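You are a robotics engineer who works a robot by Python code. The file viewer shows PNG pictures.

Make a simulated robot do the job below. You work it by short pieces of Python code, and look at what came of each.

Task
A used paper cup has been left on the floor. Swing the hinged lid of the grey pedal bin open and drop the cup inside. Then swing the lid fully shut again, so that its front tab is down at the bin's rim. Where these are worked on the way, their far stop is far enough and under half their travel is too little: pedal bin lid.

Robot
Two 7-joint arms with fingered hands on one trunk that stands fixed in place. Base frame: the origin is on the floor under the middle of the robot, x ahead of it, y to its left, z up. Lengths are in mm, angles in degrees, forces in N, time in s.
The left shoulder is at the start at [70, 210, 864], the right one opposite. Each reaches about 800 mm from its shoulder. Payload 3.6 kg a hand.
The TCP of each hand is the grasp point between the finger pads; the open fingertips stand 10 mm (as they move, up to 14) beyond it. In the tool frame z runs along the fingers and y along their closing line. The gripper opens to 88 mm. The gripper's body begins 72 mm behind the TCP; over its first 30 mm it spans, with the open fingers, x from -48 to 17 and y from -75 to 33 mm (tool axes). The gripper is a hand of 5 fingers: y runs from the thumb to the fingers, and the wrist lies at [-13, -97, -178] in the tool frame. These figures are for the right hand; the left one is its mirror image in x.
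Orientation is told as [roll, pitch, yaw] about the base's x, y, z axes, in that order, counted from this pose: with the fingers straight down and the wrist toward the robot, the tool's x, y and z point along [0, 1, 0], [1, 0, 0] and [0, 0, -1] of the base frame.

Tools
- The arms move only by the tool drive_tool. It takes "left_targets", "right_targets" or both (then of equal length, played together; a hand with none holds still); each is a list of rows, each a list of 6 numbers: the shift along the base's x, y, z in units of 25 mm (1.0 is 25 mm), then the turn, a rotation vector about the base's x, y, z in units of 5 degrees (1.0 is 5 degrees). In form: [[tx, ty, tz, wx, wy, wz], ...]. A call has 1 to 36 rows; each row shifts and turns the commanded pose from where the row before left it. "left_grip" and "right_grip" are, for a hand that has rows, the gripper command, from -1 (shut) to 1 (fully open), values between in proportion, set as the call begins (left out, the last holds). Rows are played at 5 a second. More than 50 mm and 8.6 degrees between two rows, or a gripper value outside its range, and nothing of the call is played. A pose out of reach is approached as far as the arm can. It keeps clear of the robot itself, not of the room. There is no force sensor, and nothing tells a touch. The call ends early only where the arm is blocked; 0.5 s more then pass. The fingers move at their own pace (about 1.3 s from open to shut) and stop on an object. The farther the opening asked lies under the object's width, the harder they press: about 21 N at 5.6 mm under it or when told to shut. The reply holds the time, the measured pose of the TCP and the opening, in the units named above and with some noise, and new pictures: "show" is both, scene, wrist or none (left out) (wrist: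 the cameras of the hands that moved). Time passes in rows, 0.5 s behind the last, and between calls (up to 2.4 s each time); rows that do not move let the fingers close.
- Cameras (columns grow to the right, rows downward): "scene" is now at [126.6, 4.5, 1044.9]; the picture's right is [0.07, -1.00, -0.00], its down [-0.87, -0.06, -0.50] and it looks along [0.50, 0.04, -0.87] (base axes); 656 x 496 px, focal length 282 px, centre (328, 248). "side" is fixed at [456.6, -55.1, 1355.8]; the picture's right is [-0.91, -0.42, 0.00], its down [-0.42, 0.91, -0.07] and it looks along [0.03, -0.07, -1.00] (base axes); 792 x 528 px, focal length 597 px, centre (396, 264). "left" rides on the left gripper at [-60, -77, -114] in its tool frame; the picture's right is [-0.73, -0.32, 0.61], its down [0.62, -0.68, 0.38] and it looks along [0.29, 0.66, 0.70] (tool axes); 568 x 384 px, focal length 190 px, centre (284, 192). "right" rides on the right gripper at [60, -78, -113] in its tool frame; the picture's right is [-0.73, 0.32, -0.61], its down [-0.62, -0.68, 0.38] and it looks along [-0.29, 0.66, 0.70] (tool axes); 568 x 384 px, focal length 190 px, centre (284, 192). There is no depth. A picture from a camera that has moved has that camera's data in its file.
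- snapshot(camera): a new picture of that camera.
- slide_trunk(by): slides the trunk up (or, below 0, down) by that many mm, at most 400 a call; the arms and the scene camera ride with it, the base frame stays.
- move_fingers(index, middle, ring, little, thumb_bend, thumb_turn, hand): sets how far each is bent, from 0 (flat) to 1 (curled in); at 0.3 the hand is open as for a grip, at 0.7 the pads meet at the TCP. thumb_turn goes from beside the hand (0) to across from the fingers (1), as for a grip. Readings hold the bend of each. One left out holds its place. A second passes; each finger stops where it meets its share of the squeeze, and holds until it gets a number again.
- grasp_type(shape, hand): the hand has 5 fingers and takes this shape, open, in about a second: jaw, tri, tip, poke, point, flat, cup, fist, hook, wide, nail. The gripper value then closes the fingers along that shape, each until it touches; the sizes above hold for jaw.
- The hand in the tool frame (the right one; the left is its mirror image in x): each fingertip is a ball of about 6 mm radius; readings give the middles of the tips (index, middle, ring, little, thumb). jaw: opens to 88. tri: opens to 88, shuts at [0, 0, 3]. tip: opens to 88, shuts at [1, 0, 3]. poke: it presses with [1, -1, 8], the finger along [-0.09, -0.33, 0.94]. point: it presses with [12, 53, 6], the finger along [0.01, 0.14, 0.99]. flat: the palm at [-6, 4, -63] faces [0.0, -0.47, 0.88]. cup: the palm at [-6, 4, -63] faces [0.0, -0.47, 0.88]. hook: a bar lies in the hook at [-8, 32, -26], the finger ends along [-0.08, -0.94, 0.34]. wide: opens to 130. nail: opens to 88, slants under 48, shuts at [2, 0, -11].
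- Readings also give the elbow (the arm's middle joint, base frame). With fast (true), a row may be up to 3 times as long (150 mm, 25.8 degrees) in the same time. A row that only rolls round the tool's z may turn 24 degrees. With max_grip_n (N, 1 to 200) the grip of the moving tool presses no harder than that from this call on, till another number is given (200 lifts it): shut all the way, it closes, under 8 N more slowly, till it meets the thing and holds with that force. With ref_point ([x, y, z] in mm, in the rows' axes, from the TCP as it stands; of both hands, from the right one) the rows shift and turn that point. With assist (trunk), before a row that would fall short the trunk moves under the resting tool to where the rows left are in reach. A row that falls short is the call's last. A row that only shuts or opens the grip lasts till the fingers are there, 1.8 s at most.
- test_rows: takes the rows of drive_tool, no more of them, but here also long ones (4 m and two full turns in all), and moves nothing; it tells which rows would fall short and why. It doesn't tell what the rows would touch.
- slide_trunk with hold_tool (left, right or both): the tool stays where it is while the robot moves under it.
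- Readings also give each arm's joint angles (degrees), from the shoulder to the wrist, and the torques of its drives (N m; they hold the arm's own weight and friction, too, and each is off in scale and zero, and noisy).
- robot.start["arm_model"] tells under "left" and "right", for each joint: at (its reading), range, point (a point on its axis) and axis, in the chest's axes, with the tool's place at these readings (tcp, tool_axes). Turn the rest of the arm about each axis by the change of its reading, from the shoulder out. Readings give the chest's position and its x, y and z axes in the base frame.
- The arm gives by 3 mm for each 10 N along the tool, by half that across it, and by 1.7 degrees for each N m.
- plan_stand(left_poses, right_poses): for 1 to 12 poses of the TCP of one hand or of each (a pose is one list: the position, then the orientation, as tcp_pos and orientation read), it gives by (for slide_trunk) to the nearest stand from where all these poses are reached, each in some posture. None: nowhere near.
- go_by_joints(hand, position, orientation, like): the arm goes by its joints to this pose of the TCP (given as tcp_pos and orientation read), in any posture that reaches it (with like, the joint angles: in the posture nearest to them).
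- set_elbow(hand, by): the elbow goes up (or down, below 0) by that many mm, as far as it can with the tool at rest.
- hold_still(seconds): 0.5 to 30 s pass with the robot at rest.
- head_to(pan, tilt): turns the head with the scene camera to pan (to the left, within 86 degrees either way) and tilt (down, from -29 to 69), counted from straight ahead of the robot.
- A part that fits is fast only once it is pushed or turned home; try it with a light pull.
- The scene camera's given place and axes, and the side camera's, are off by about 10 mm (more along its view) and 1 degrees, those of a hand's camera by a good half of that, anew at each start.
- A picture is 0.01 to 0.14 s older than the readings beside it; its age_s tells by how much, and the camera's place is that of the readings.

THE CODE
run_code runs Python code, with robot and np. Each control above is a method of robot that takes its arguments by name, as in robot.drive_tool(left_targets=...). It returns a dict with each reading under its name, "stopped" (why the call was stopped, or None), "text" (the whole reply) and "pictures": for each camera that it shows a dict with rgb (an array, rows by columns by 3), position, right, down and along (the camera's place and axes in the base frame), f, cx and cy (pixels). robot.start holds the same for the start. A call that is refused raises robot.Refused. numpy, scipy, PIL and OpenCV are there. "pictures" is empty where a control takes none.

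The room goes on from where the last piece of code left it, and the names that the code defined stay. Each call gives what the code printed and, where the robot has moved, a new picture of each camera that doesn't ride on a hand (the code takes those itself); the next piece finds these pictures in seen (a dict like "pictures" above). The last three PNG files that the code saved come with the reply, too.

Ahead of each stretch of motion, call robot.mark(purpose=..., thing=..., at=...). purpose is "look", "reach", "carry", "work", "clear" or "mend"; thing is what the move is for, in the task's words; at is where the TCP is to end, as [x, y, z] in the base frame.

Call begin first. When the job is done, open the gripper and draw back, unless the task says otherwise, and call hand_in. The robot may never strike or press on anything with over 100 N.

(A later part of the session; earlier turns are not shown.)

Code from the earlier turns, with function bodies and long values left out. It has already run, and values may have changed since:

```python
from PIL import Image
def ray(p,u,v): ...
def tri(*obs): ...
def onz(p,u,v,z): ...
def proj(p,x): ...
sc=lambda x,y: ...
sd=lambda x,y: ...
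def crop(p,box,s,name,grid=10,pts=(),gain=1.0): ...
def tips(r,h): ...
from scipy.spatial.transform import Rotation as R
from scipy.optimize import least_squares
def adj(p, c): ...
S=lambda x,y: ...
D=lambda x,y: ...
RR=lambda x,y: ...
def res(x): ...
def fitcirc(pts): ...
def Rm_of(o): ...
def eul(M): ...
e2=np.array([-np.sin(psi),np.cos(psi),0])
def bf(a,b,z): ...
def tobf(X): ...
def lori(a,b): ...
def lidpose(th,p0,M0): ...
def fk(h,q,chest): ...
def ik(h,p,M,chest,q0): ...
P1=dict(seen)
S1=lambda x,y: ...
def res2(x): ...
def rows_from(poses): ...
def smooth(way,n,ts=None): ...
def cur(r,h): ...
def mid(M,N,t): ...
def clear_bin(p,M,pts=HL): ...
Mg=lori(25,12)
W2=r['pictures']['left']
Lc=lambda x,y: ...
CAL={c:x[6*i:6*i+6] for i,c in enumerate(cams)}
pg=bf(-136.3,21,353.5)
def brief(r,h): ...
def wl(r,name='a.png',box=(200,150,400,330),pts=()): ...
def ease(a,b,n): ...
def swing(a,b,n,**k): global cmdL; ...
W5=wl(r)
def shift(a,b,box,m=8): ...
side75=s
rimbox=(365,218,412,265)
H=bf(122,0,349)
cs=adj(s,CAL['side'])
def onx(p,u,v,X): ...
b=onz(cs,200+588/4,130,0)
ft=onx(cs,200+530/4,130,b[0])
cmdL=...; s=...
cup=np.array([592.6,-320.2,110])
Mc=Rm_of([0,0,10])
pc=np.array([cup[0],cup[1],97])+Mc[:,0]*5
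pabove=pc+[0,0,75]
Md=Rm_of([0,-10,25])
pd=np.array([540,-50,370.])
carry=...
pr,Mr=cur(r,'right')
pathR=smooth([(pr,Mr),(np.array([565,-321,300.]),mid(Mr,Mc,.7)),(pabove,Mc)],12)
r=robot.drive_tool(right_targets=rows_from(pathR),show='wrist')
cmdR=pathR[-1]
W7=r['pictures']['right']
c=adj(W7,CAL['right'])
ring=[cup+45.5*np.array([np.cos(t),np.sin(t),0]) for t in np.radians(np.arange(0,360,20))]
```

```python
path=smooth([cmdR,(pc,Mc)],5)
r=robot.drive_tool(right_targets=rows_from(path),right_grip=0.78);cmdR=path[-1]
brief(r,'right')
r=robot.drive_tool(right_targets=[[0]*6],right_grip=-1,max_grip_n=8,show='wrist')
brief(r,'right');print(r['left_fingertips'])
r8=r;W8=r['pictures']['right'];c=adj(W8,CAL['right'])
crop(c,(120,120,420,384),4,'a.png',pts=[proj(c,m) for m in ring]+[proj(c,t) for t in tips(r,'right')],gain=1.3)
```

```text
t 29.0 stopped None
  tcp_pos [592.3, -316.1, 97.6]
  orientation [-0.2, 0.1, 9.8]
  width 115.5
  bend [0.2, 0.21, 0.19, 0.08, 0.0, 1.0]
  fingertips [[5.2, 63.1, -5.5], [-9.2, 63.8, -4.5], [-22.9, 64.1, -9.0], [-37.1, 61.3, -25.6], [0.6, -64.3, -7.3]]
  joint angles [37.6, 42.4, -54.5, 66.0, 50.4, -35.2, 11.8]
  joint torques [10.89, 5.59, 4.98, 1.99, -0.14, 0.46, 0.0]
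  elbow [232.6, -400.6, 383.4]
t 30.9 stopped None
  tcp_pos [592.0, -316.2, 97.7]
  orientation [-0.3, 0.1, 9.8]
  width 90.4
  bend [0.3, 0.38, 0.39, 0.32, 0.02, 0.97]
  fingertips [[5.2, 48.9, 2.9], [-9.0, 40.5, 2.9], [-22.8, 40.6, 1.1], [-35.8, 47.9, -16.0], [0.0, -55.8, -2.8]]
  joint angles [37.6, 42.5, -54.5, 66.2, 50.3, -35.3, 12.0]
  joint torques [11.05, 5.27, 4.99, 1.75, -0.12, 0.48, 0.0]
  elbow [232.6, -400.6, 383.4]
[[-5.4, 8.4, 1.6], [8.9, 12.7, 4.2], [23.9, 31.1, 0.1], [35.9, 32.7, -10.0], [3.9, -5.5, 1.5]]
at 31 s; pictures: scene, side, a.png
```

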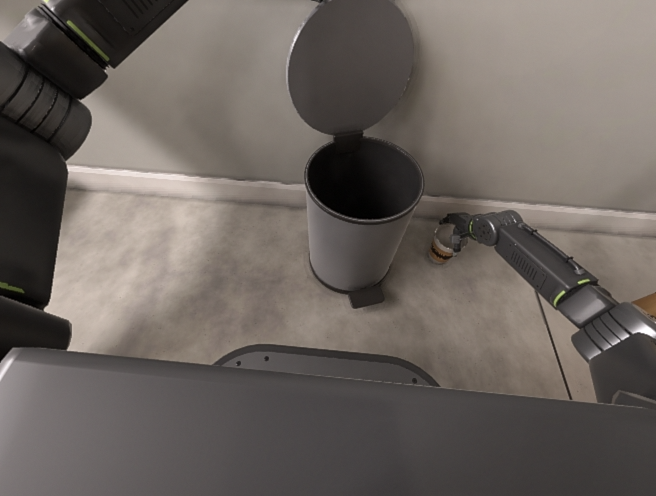

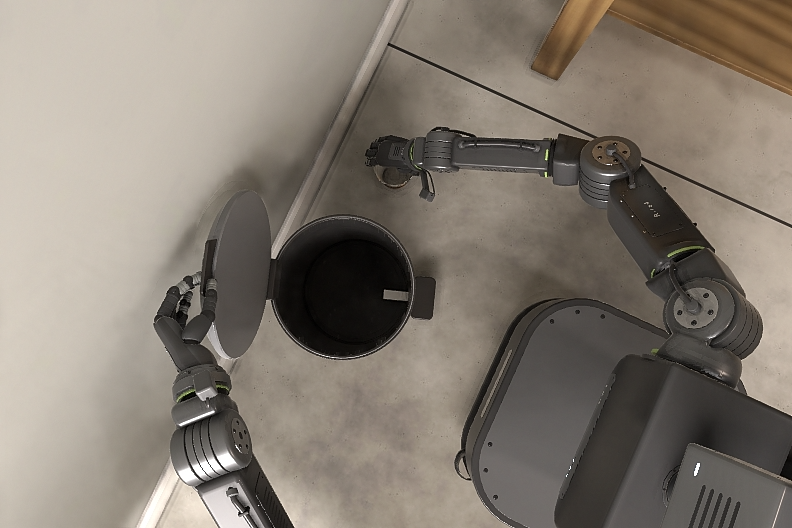

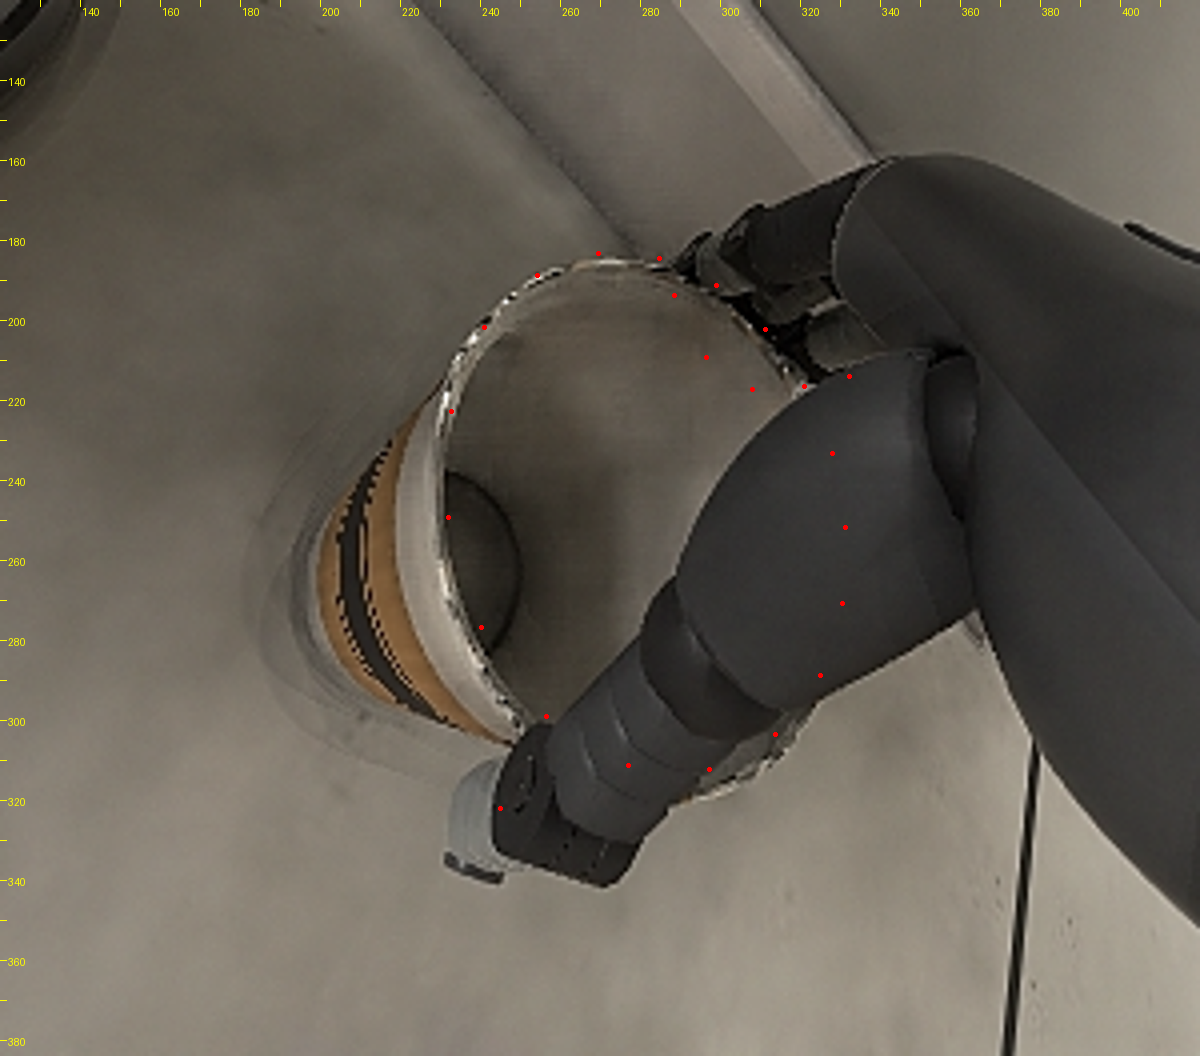

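```python
robot.mark(purpose="carry",thing="paper cup",at=[float(v) for v in pd.round()])
path=smooth([cmdR,(pc+[-2,1,60],Mc)],5)
r=robot.drive_tool(right_targets=rows_from(path),show='wrist');cmdR=path[-1]
brief(r,'right')
W9=r['pictures']['right']
crop(W9,(120,120,420,384),4,'a.png',gain=1.3)
```

```text
t 32.5 stopped None
  tcp_pos [591.9, -315.0, 158.5]
  orientation [-0.3, 0.1, 9.8]
  width 75.0
  bend [0.34, 0.4, 0.42, 0.28, 0.36, 0.98]
  fingertips [[4.7, 45.2, 4.2], [-9.0, 39.2, 2.7], [-23.0, 38.2, 0.3], [-36.0, 49.7, -17.4], [0.3, -50.6, 1.5]]
  joint angles [39.1, 48.1, -52.2, 78.1, 49.4, -43.9, 17.0]
  joint torques [11.56, 5.93, 5.44, 2.1, -0.08, 0.43, -0.04]
  elbow [224.2, -422.7, 402.0]
at 33 s; pictures: scene, side, a.png
```

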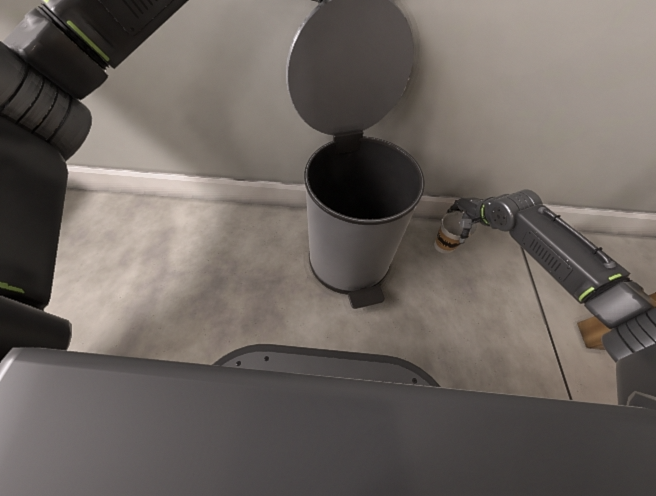

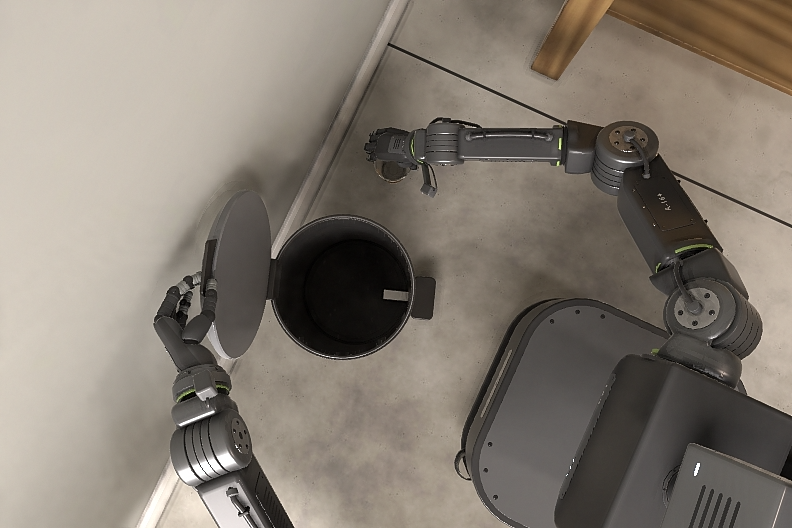

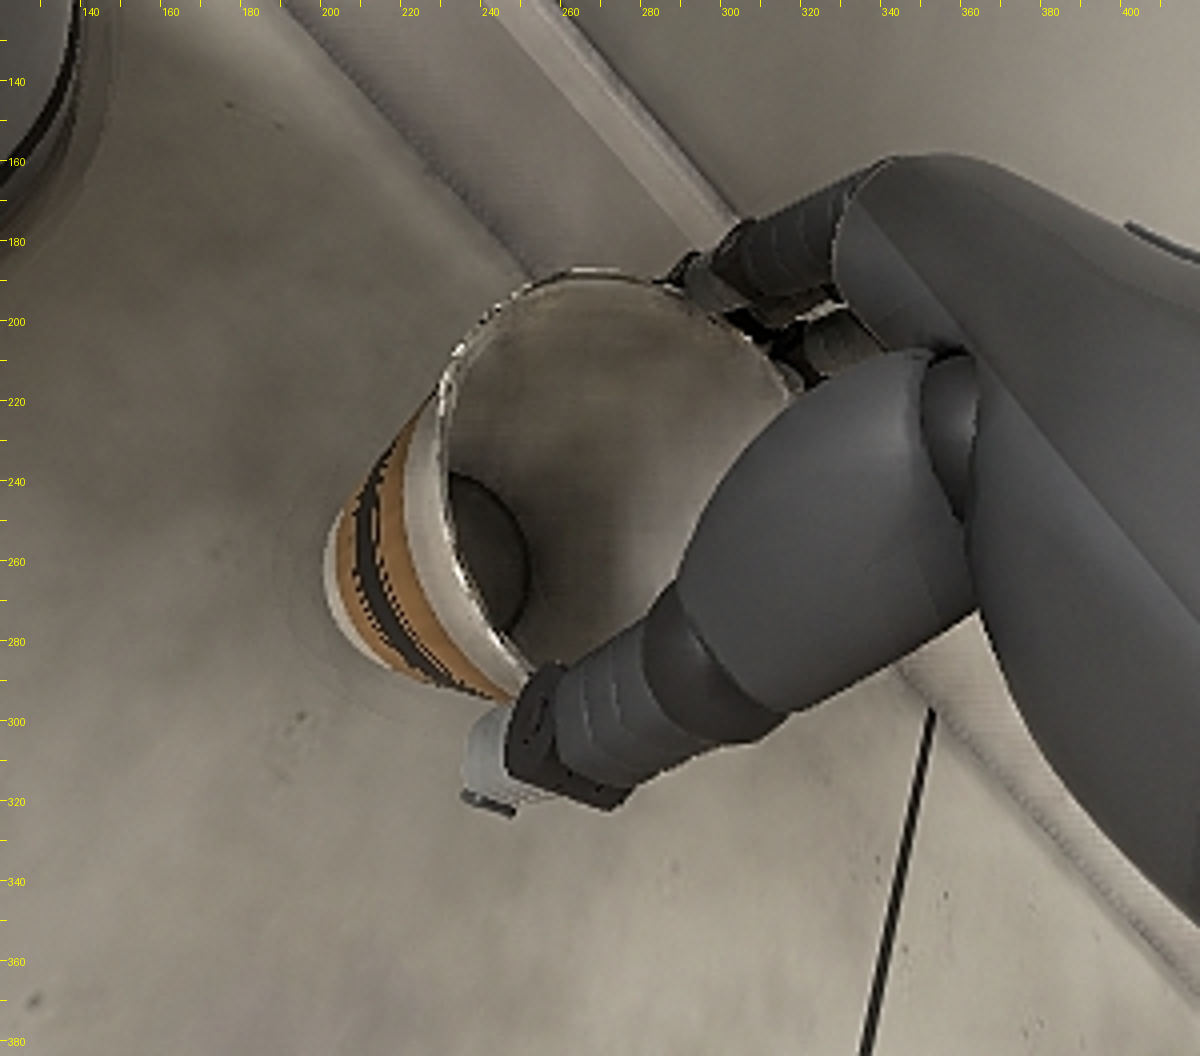

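```python
W10=robot.snapshot(camera='right')['pictures']['right']
print(shift(W9,W10,(222,184,285,270)))
crop(W10,(180,160,340,340),6,'a.png',gain=1.5)
def fitrim(W,rr,pix):
    c=adj(W,CAL['right']);p,M=cur(rr,'right')
    def f(v):
        n=R.from_rotvec([v[3],v[4],0]).apply([0,0,1.]);o=[]
        for q in pix:
            a,d=ray(c,*q);a=(a-p)@M;d=d@M;X=a+d*((v[:3]-a)@n)/(d@n);o.append(np.linalg.norm(X-v[:3])-45)
        return o+[v[3]*5,v[4]*5]
    return least_squares(f,[-5,0,-10,0,0]).x
k=lambda L:[(120+a/4,120+b/4) for a,b in L]
print(fitrim(W8,r8,k([(520,720),(455,615),(437,500),(458,360),(520,287),(610,260),(700,287),(795,385),(750,775)])))
print(fitrim(W9,r,k([(525,668),(465,565),(441,450),(460,347),(520,287),(590,270),(680,292),(790,400)])))
```

```text
[0. 0.]
[ -2.38  -4.37 -14.99   0.02   0.  ]
[-5.01  1.73 -7.12  0.11 -0.07]
at 33 s; pictures: a.png
```

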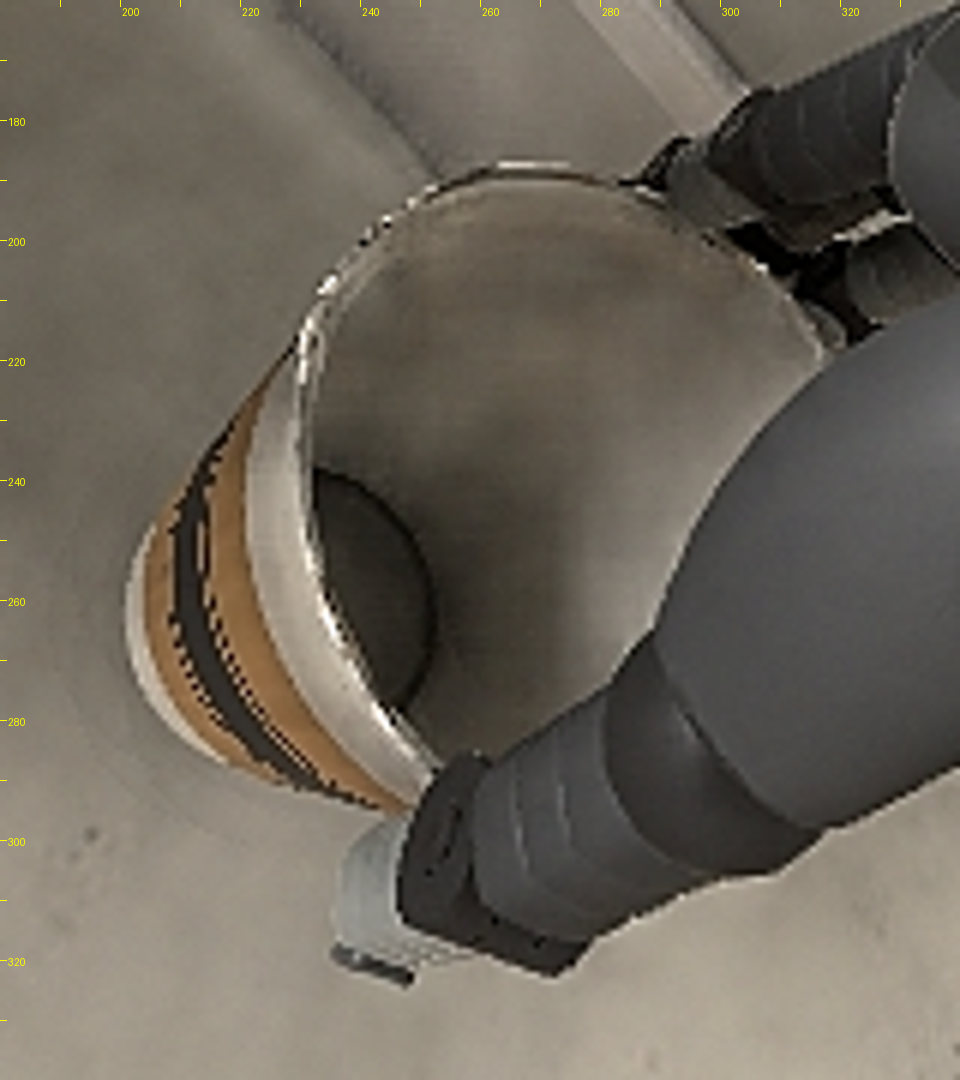

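```python
Md=Rm_of([0,-6,25]);pd=np.array([543,-47,375.])
carry=smooth([cmdR,(np.array([582,-312,300.]),mid(Mc,Md,.15)),(np.array([565,-280,450.]),mid(Mc,Md,.45)),(np.array([548,-170,492.]),mid(Mc,Md,.8)),(np.array([541,-62,465.]),Md),(pd,Md)],25)
cp=np.array([[-5+rr*np.cos(t),rr*np.sin(t),z] for rr,z in((46,-7),(38,50),(31,105)) for t in np.radians(np.arange(0,360,30))]+[[60,-78,-113],[80,-78,-100],[0,-60,5],[-20,55,8]])
def dbin(p,M):
    W=p+cp@M.T;rad=np.abs(np.hypot(W[:,0]-554.3,W[:,1]+45.2)-120)-4;return int(np.hypot(np.maximum(rad,0),np.maximum(W[:,2]-348,0)).min())
cl=[dbin(*w) for w in carry];print(cl,np.abs(np.array(rows_from(carry))).max(0))
t=robot.test_rows(right_targets=rows_from(carry))['text'];print(t)
if min(cl)>=25 and 'every row' in t:
    r=robot.drive_tool(right_targets=rows_from(carry),show='wrist');cmdR=carry[-1]
    brief(r,'right');print(r['left_tcp_pos'],r['left_fingertips'])
    crop(r['pictures']['right'],(0,0,568,384),2,'a.png',gain=1.3)
```

```text
[87, 87, 88, 89, 90, 91, 97, 103, 100, 100, 97, 93, 85, 69, 47, 35, 37, 35, 35, 52, 66, 72, 76, 71, 57, 48] [0.19 1.3  1.27 0.03 0.1  0.26]
every row is in reach
right fingertips at the last pose, as now bent (base frame): [[583.0, -24.0, 378.0], [583.0, -39.0, 378.0], [588.0, -53.0, 381.0], [602.0, -60.0, 400.0], [499.0, -69.0, 371.0]]
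t 38.1 stopped None
  tcp_pos [544.5, -47.1, 378.7]
  orientation [-0.2, -6.1, 24.8]
  width 72.0
  bend [0.4, 0.42, 0.44, 0.28, 0.36, 0.98]
  fingertips [[5.7, 38.9, 4.3], [-10.3, 37.0, 4.0], [-22.7, 33.9, 0.6], [-36.0, 49.7, -17.4], [0.1, -46.9, 1.2]]
  joint angles [86.0, 38.0, -88.2, 110.7, 51.9, -63.2, 56.2]
  joint torques [12.33, 0.41, 6.54, -0.06, -0.55, 0.42, 0.03]
  elbow [330.8, -374.8, 545.8]
[685.1, 21.9, 608.5] [[-5.4, 8.4, 1.6], [8.9, 12.7, 4.2], [23.9, 31.1, 0.1], [35.9, 32.7, -10.0], [3.9, -5.5, 1.5]]
at 38 s; pictures: scene, side, a.png
```

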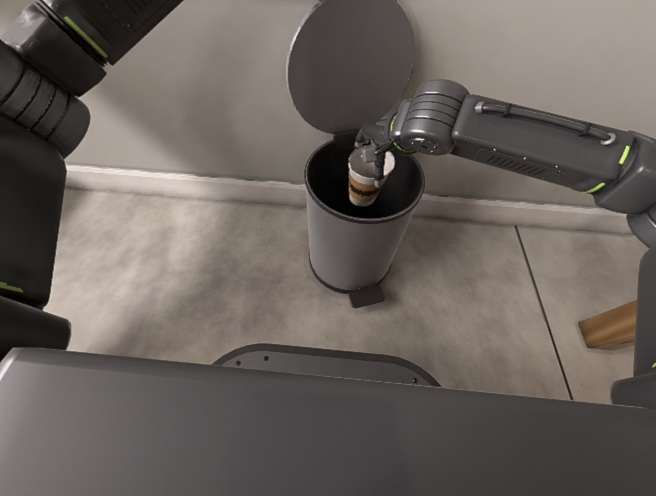

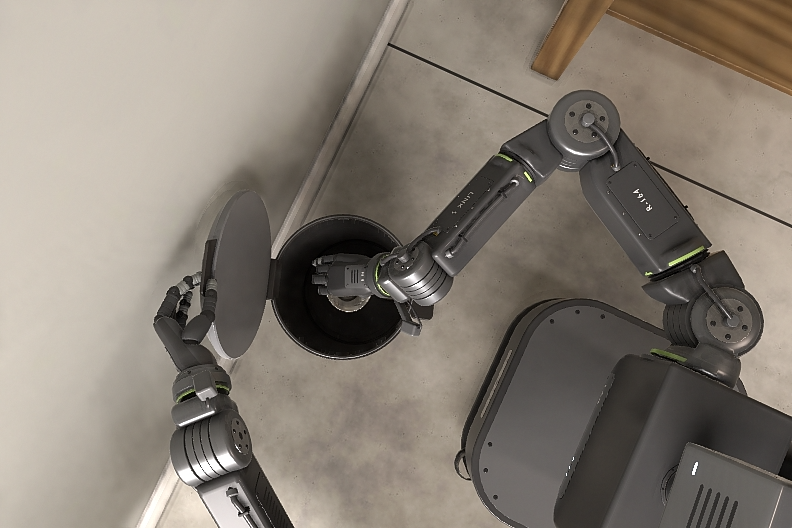

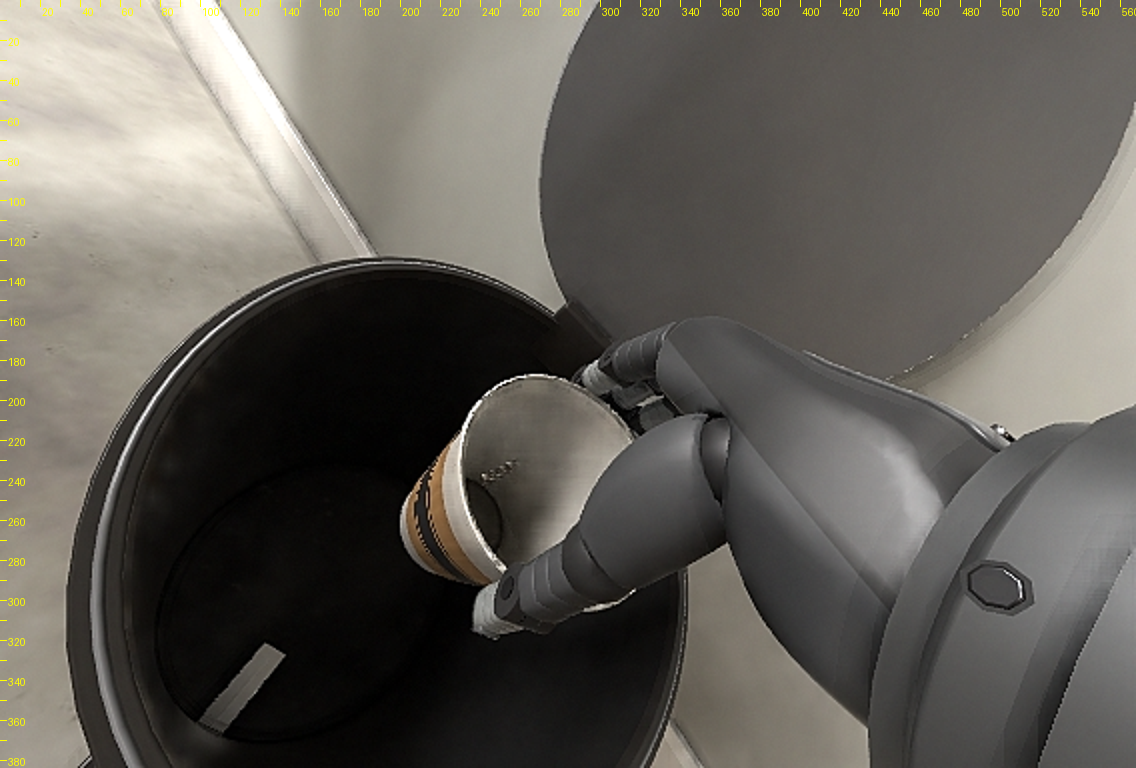

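```python
robot.mark(purpose="clear",thing="paper cup",at=[500,-320,470])
r=robot.drive_tool(right_targets=[[0]*6],right_grip=0.8,show='wrist')
brief(r,'right')
crop(r['pictures']['right'],(0,0,568,384),2,'a.png',gain=1.5)
```

```text
t 40.0 stopped None
  tcp_pos [544.5, -47.1, 378.9]
  orientation [-0.2, -6.1, 24.8]
  width 118.1
  bend [0.2, 0.2, 0.18, 0.06, 0.0, 1.0]
  fingertips [[5.6, 64.4, -7.1], [-8.8, 64.0, -6.2], [-23.4, 63.8, -7.6], [-37.6, 62.3, -28.3], [0.6, -64.9, -7.3]]
  joint angles [86.0, 38.0, -88.2, 110.7, 51.9, -63.2, 56.2]
  joint torques [12.76, -0.15, 6.52, -0.22, -0.46, 0.33, -0.02]
  elbow [328.2, -373.4, 544.6]
at 40 s; pictures: scene, side, a.png
```

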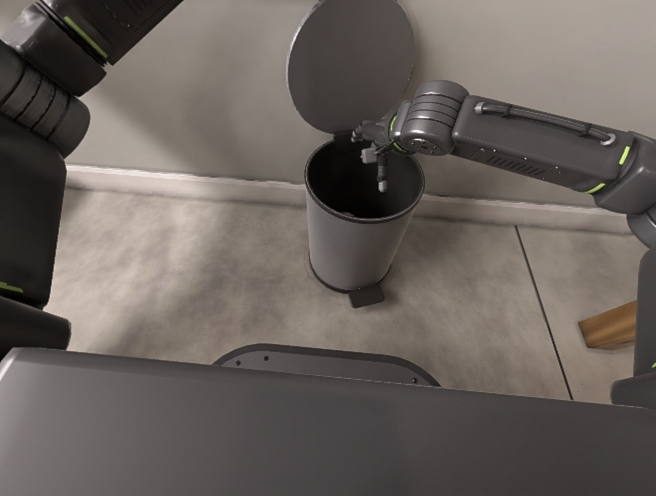

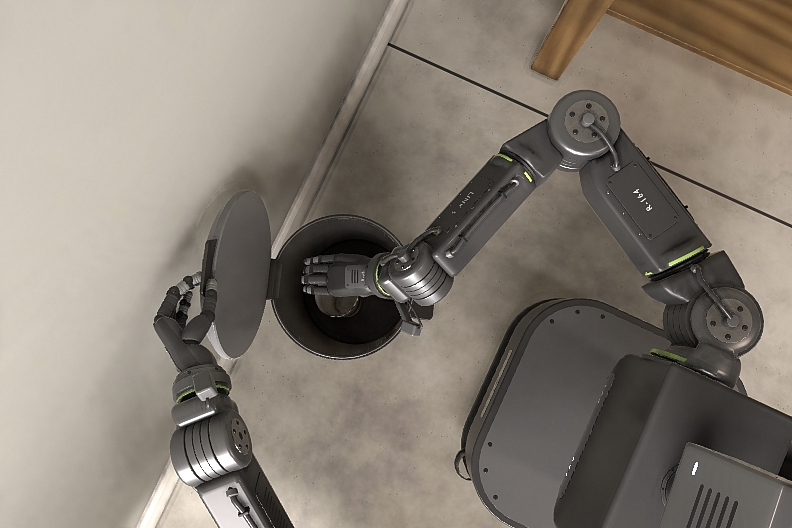

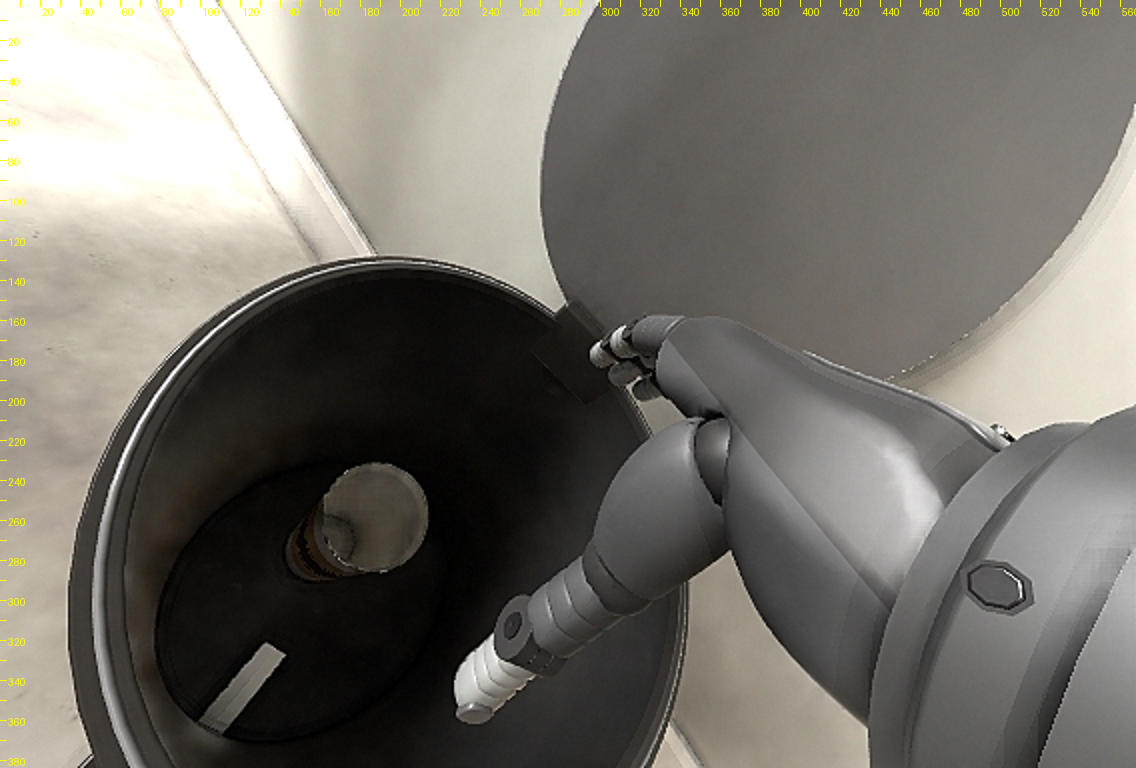

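```python
back=smooth([cmdR,(np.array([530,-110,430.]),mid(Md,Mc,.2)),(np.array([500,-320,450.]),Mc)],12)
r=robot.drive_tool(right_targets=rows_from(back));cmdR=back[-1]
brief(r,'right')
s=robot.snapshot(camera='side')['pictures']['side'];crop(s,(200,130,480,400),3,'b.png',gain=1.6)
arc=[cmdL]+[lidpose(t,pg,Mg) for t in ease(94,8,22)[1:]]
t=robot.test_rows(left_targets=rows_from(arc))['text'];print(t)
if 'every row' in t and not r['stopped']:
    robot.mark(purpose="work",thing="pedal bin lid",at=[float(v) for v in pg.round()])
    r=swing(94,8,22)
    W11=wl(r);r11=r
    Q=R.from_rotvec(e2*np.radians(-8)).as_matrix()
    print([tobf(H+Q@(t-H)) for t in tips(r,'left')])
```

```text
t 43.1 stopped None
  tcp_pos [500.5, -321.5, 451.0]
  orientation [0.1, -0.2, 10.0]
  width 117.3
  bend [0.19, 0.2, 0.18, 0.09, 0.0, 1.0]
  fingertips [[5.6, 64.4, -7.1], [-8.8, 64.0, -6.2], [-23.4, 63.8, -7.6], [-37.7, 61.2, -26.8], [0.6, -64.9, -7.3]]
  joint angles [91.5, 77.5, -78.9, 115.2, 77.7, -68.3, 30.0]
  joint torques [8.39, -0.39, 6.36, -0.81, -0.36, 0.41, 0.04]
  elbow [163.9, -506.9, 570.6]
every row is in reach
left fingertips at the last pose, as now bent (base frame): [[423.0, -75.0, 399.0], [436.0, -67.0, 400.0], [448.0, -56.0, 416.0], [451.0, -40.0, 419.0], [426.0, -67.0, 384.0]]
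t 47.9 stopped None
  tcp_pos [422.7, -68.1, 389.6]
  orientation [-25.9, -72.9, -20.8]
  width 2.1
  bend [0.69, 0.63, 0.48, 0.48, 0.71, 1.0]
  fingertips [[-5.4, 8.4, 1.6], [8.9, 12.7, 4.2], [23.9, 31.1, 0.1], [35.9, 32.7, -10.0], [3.7, -5.2, 1.0]]
  joint angles [45.5, 36.0, -90.7, 122.7, -75.8, -50.5, 120.9]
  joint torques [7.43, -0.57, 4.83, 5.27, -0.95, -0.53, -0.1]
  elbow [259.7, 365.4, 379.5]
err tool [-0.15 -0.01 -0.7 ] [-0.04  0.14  0.08]
[array([-140.19,   16.27,  361.53]), array([-125.77,   19.22,  365.16]), array([-112.21,   25.75,  383.97]), array([-105.38,   39.48,  387.62]), array([-133.43,   23.22,  348.33])]
at 48 s; pictures: scene, side, b.png, a.png
```

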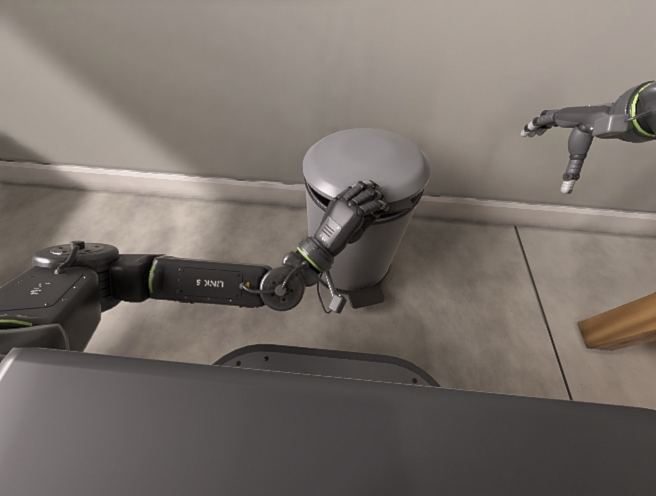

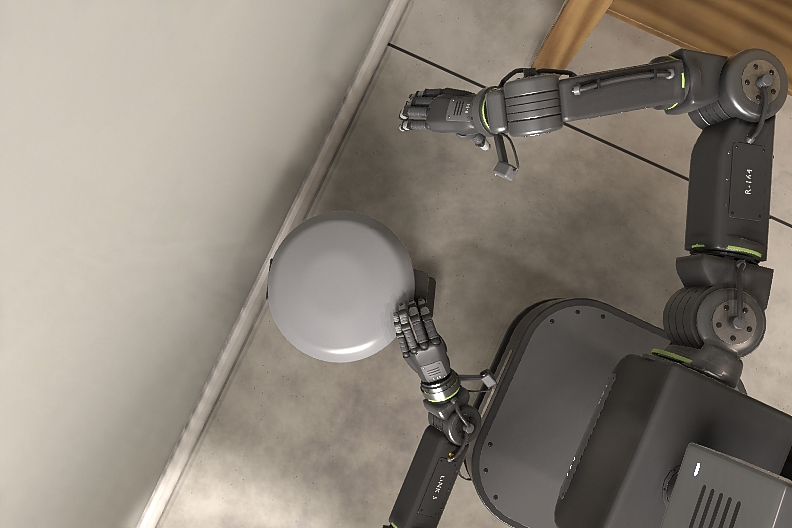

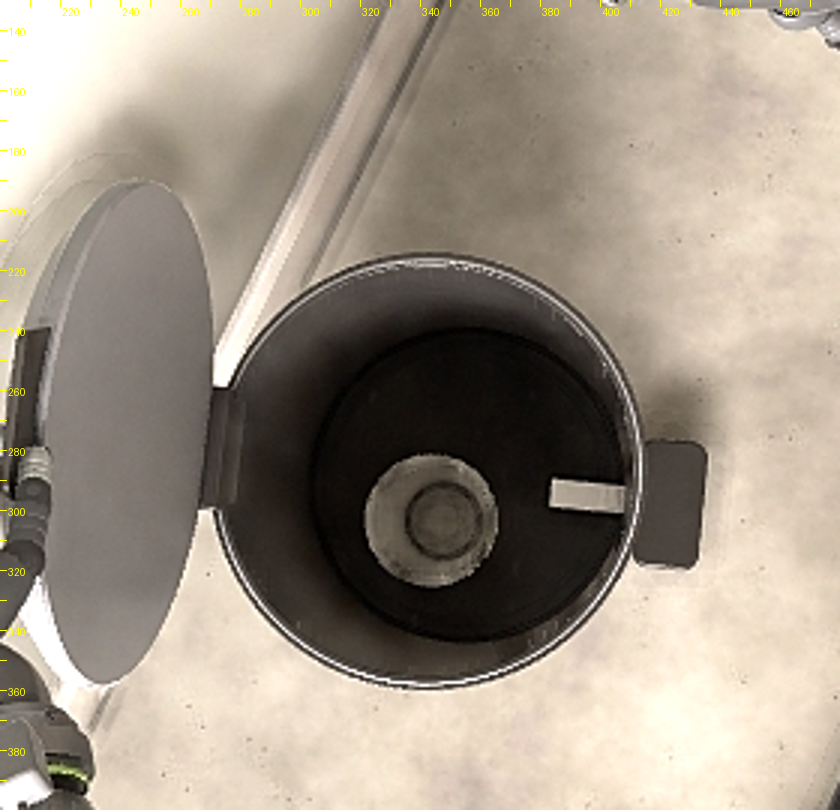

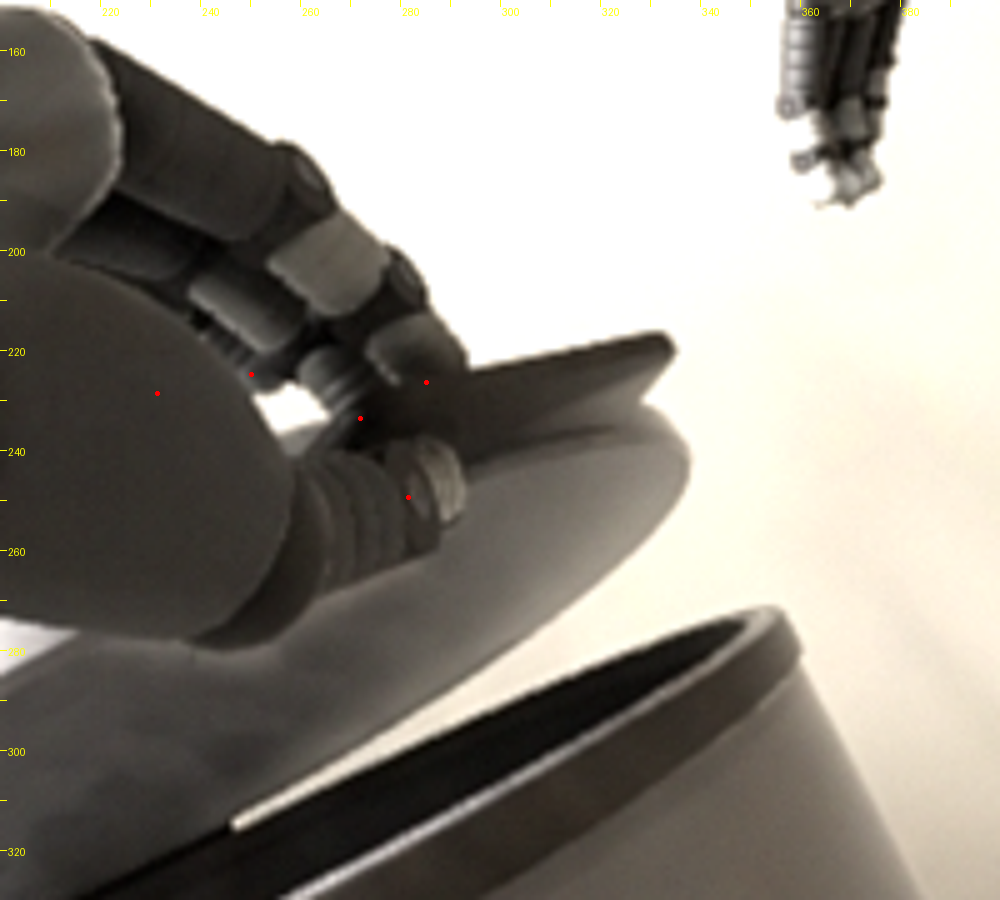

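```python
r=swing(8,-0.8,5)
W12=wl(r);r12=r
print([tobf(t) for t in tips(r,'left')])
```

```text
t 49.4 stopped None
  tcp_pos [420.2, -69.1, 352.0]
  orientation [4.0, -78.2, -49.9]
  width 2.2
  bend [0.69, 0.63, 0.48, 0.48, 0.71, 1.0]
  fingertips [[-5.4, 8.4, 1.6], [8.9, 12.7, 4.2], [23.9, 31.1, 0.1], [35.9, 32.7, -10.0], [3.7, -5.2, 1.0]]
  joint angles [44.5, 34.4, -95.5, 114.0, -91.3, -53.3, 126.9]
  joint torques [7.52, -0.24, 4.53, 5.01, -0.85, -0.84, -0.07]
  elbow [256.3, 358.8, 370.8]
err tool [ 0.29  1.99 -0.77] [0.14 0.01 0.02]
[array([-139.86,   16.12,  359.82]), array([-125.5 ,   19.04,  363.7 ]), array([-112.26,   25.51,  382.76]), array([-105.48,   39.22,  386.56]), array([-132.86,   23.1 ,  346.76])]
at 49 s; pictures: scene, side, a.png
```

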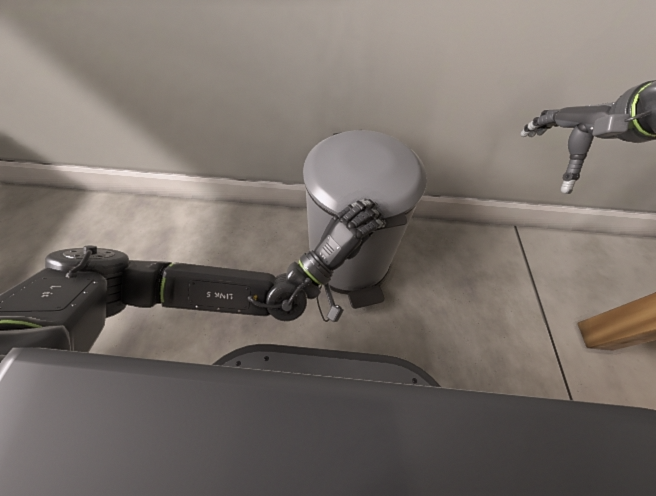

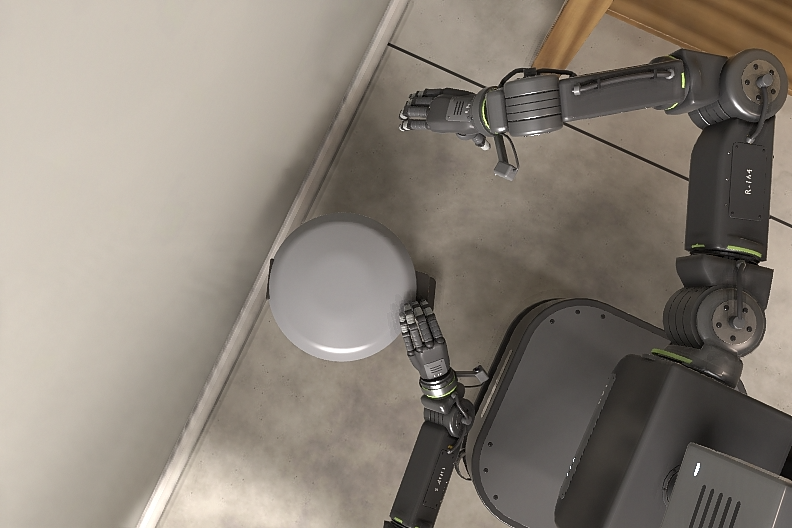

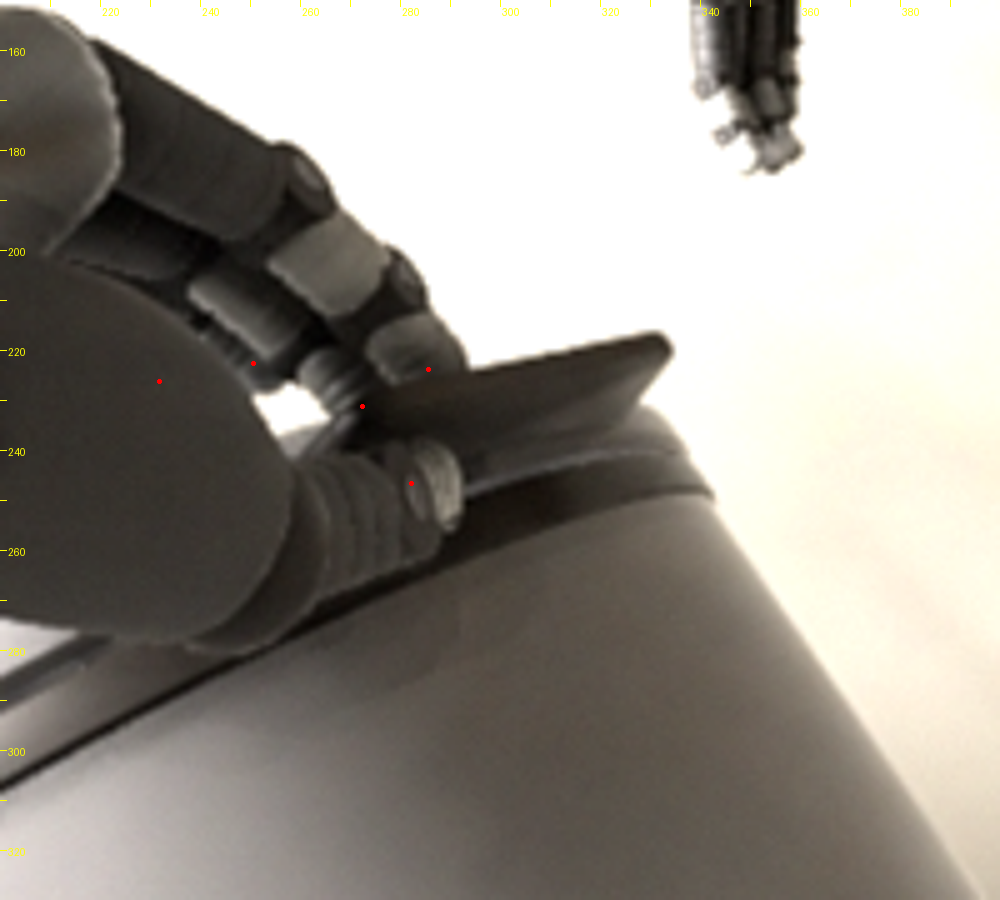

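```python
r=swing(-0.8,-1.4,1)
Wp=robot.snapshot(camera='left')['pictures']['left'];crop(Wp,(200,150,400,330),5,'b.png',gain=1.6)
robot.mark(purpose="clear",thing="pedal bin lid",at=[375,0,440])
r=robot.drive_tool(left_targets=[[0]*6],left_grip=0.2)
brief(r,'left');W13=wl(r)
```

```text
t 49.9 stopped None
  tcp_pos [419.5, -70.4, 351.3]
  orientation [5.9, -78.6, -51.6]
  width 2.3
  bend [0.67, 0.63, 0.48, 0.48, 0.71, 1.0]
  fingertips [[-6.8, 9.4, 2.3], [8.9, 12.7, 4.2], [23.9, 31.1, 0.1], [35.9, 32.7, -10.0], [4.3, -4.9, 0.8]]
  joint angles [44.4, 34.2, -95.7, 113.4, -92.2, -53.7, 127.3]
  joint torques [6.04, -0.29, 2.68, 4.08, -0.46, -0.05, 0.0]
  elbow [259.1, 358.8, 368.1]
err tool [-1.07  4.07 -0.72] [-0.12  0.03  0.18]
t 52.0 stopped None
  tcp_pos [420.2, -70.4, 348.1]
  orientation [6.1, -78.4, -51.8]
  width 52.2
  bend [0.46, 0.46, 0.38, 0.38, 0.46, 0.99]
  fingertips [[-5.7, 32.7, 3.0], [8.8, 31.7, 3.4], [22.9, 41.6, -0.3], [36.3, 42.1, -12.3], [0.2, -32.4, 1.7]]
  joint angles [44.3, 34.1, -95.8, 113.2, -92.3, -53.5, 127.4]
  joint torques [7.94, -0.6, 4.45, 4.96, -0.7, -0.56, -0.04]
  elbow [257.7, 358.5, 367.4]
at 52 s; pictures: scene, side, b.png, a.png
```

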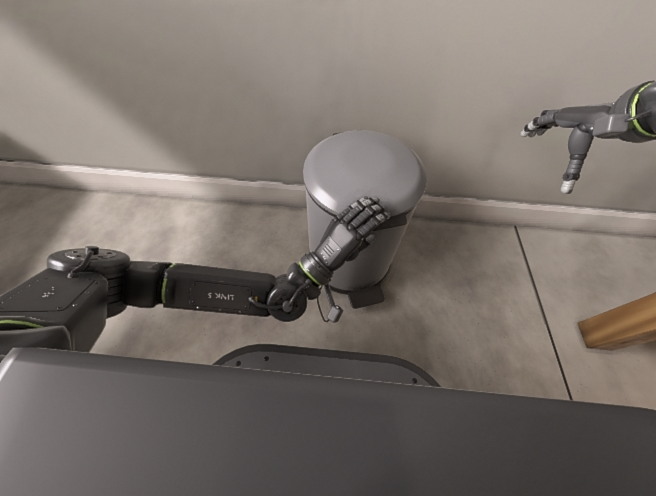

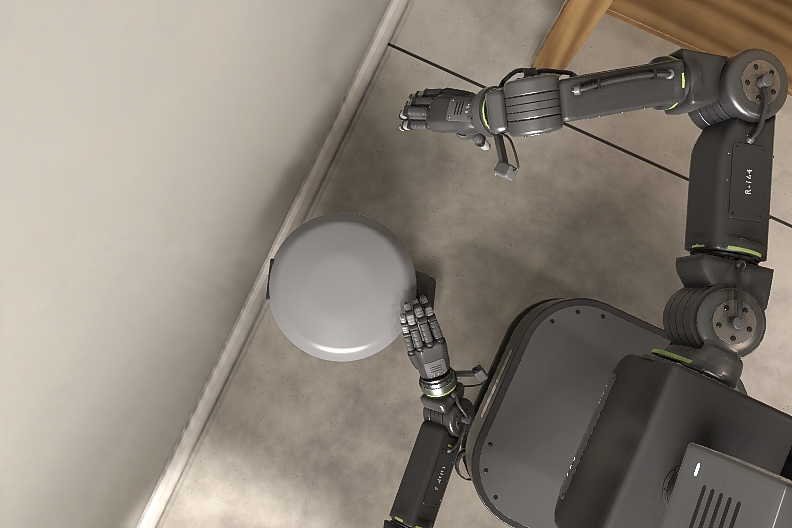

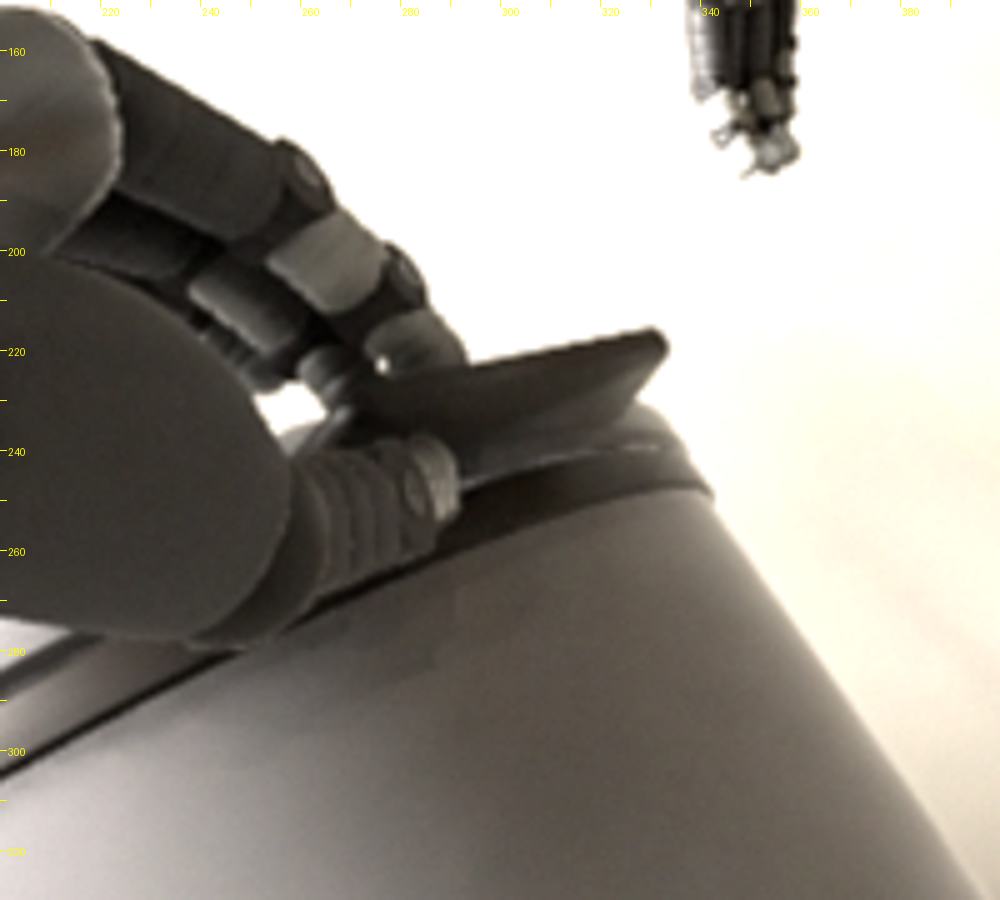

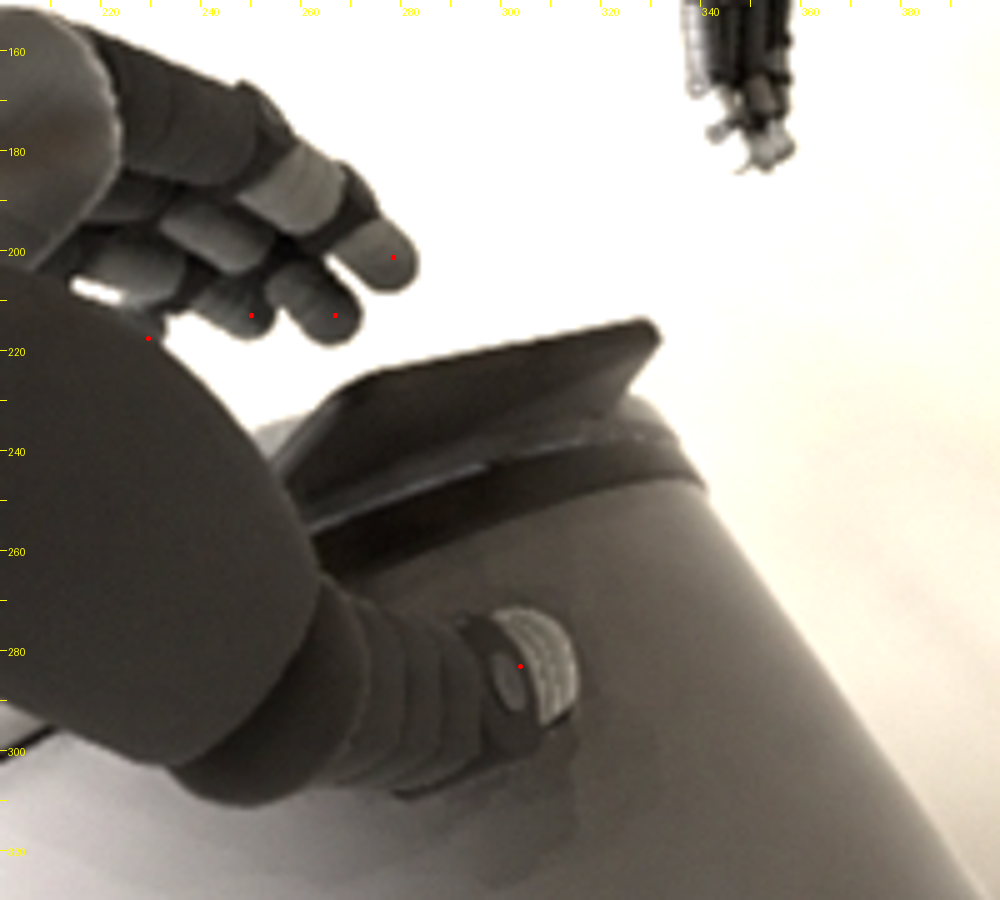

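```python
now=robot.snapshot(camera='scene')['pictures']['scene'];nows=robot.snapshot(camera='side')['pictures']['side']
for nm,b in (('tab',(392,210,412,230)),('lid right',(410,160,430,200)),('lid left',(299,160,325,205)),('pedal',(346,290,390,312)),('seam',(505,215,530,245))):
    print(nm,shift(P1['scene'],now,b))
for nm,b in (('lid top',(320,208,400,240)),('lid bottom',(290,330,370,366)),('tab',(412,266,438,290))):
    print(nm,shift(P1['side'],nows,b))
im=Image.new('RGB',(1280,1000))
for i,p in enumerate((P1['scene'],now)): im.paste(crop(p,(296,150,436,240),7,None,gain=1.5).crop((0,130,980,630)),(0,500*i))
im.save('a.png')
Wn=robot.snapshot(camera='left')['pictures']['left']
crop(Wn,(250,200,360,280),10,'b.png',gain=2.2)
crop(W2,(280,220,380,295),10,'c.png',gain=2.2)
```

```text
tab [ 0.25 -0.75]
lid right [ 0.5  -0.25]
lid left [ 0.   -0.25]
pedal [0. 0.]
seam [0.25 0.  ]
lid top [ 0.   -0.25]
lid bottom [0.25 0.  ]
tab [0. 0.]
at 52 s; pictures: a.png, b.png, c.png
```

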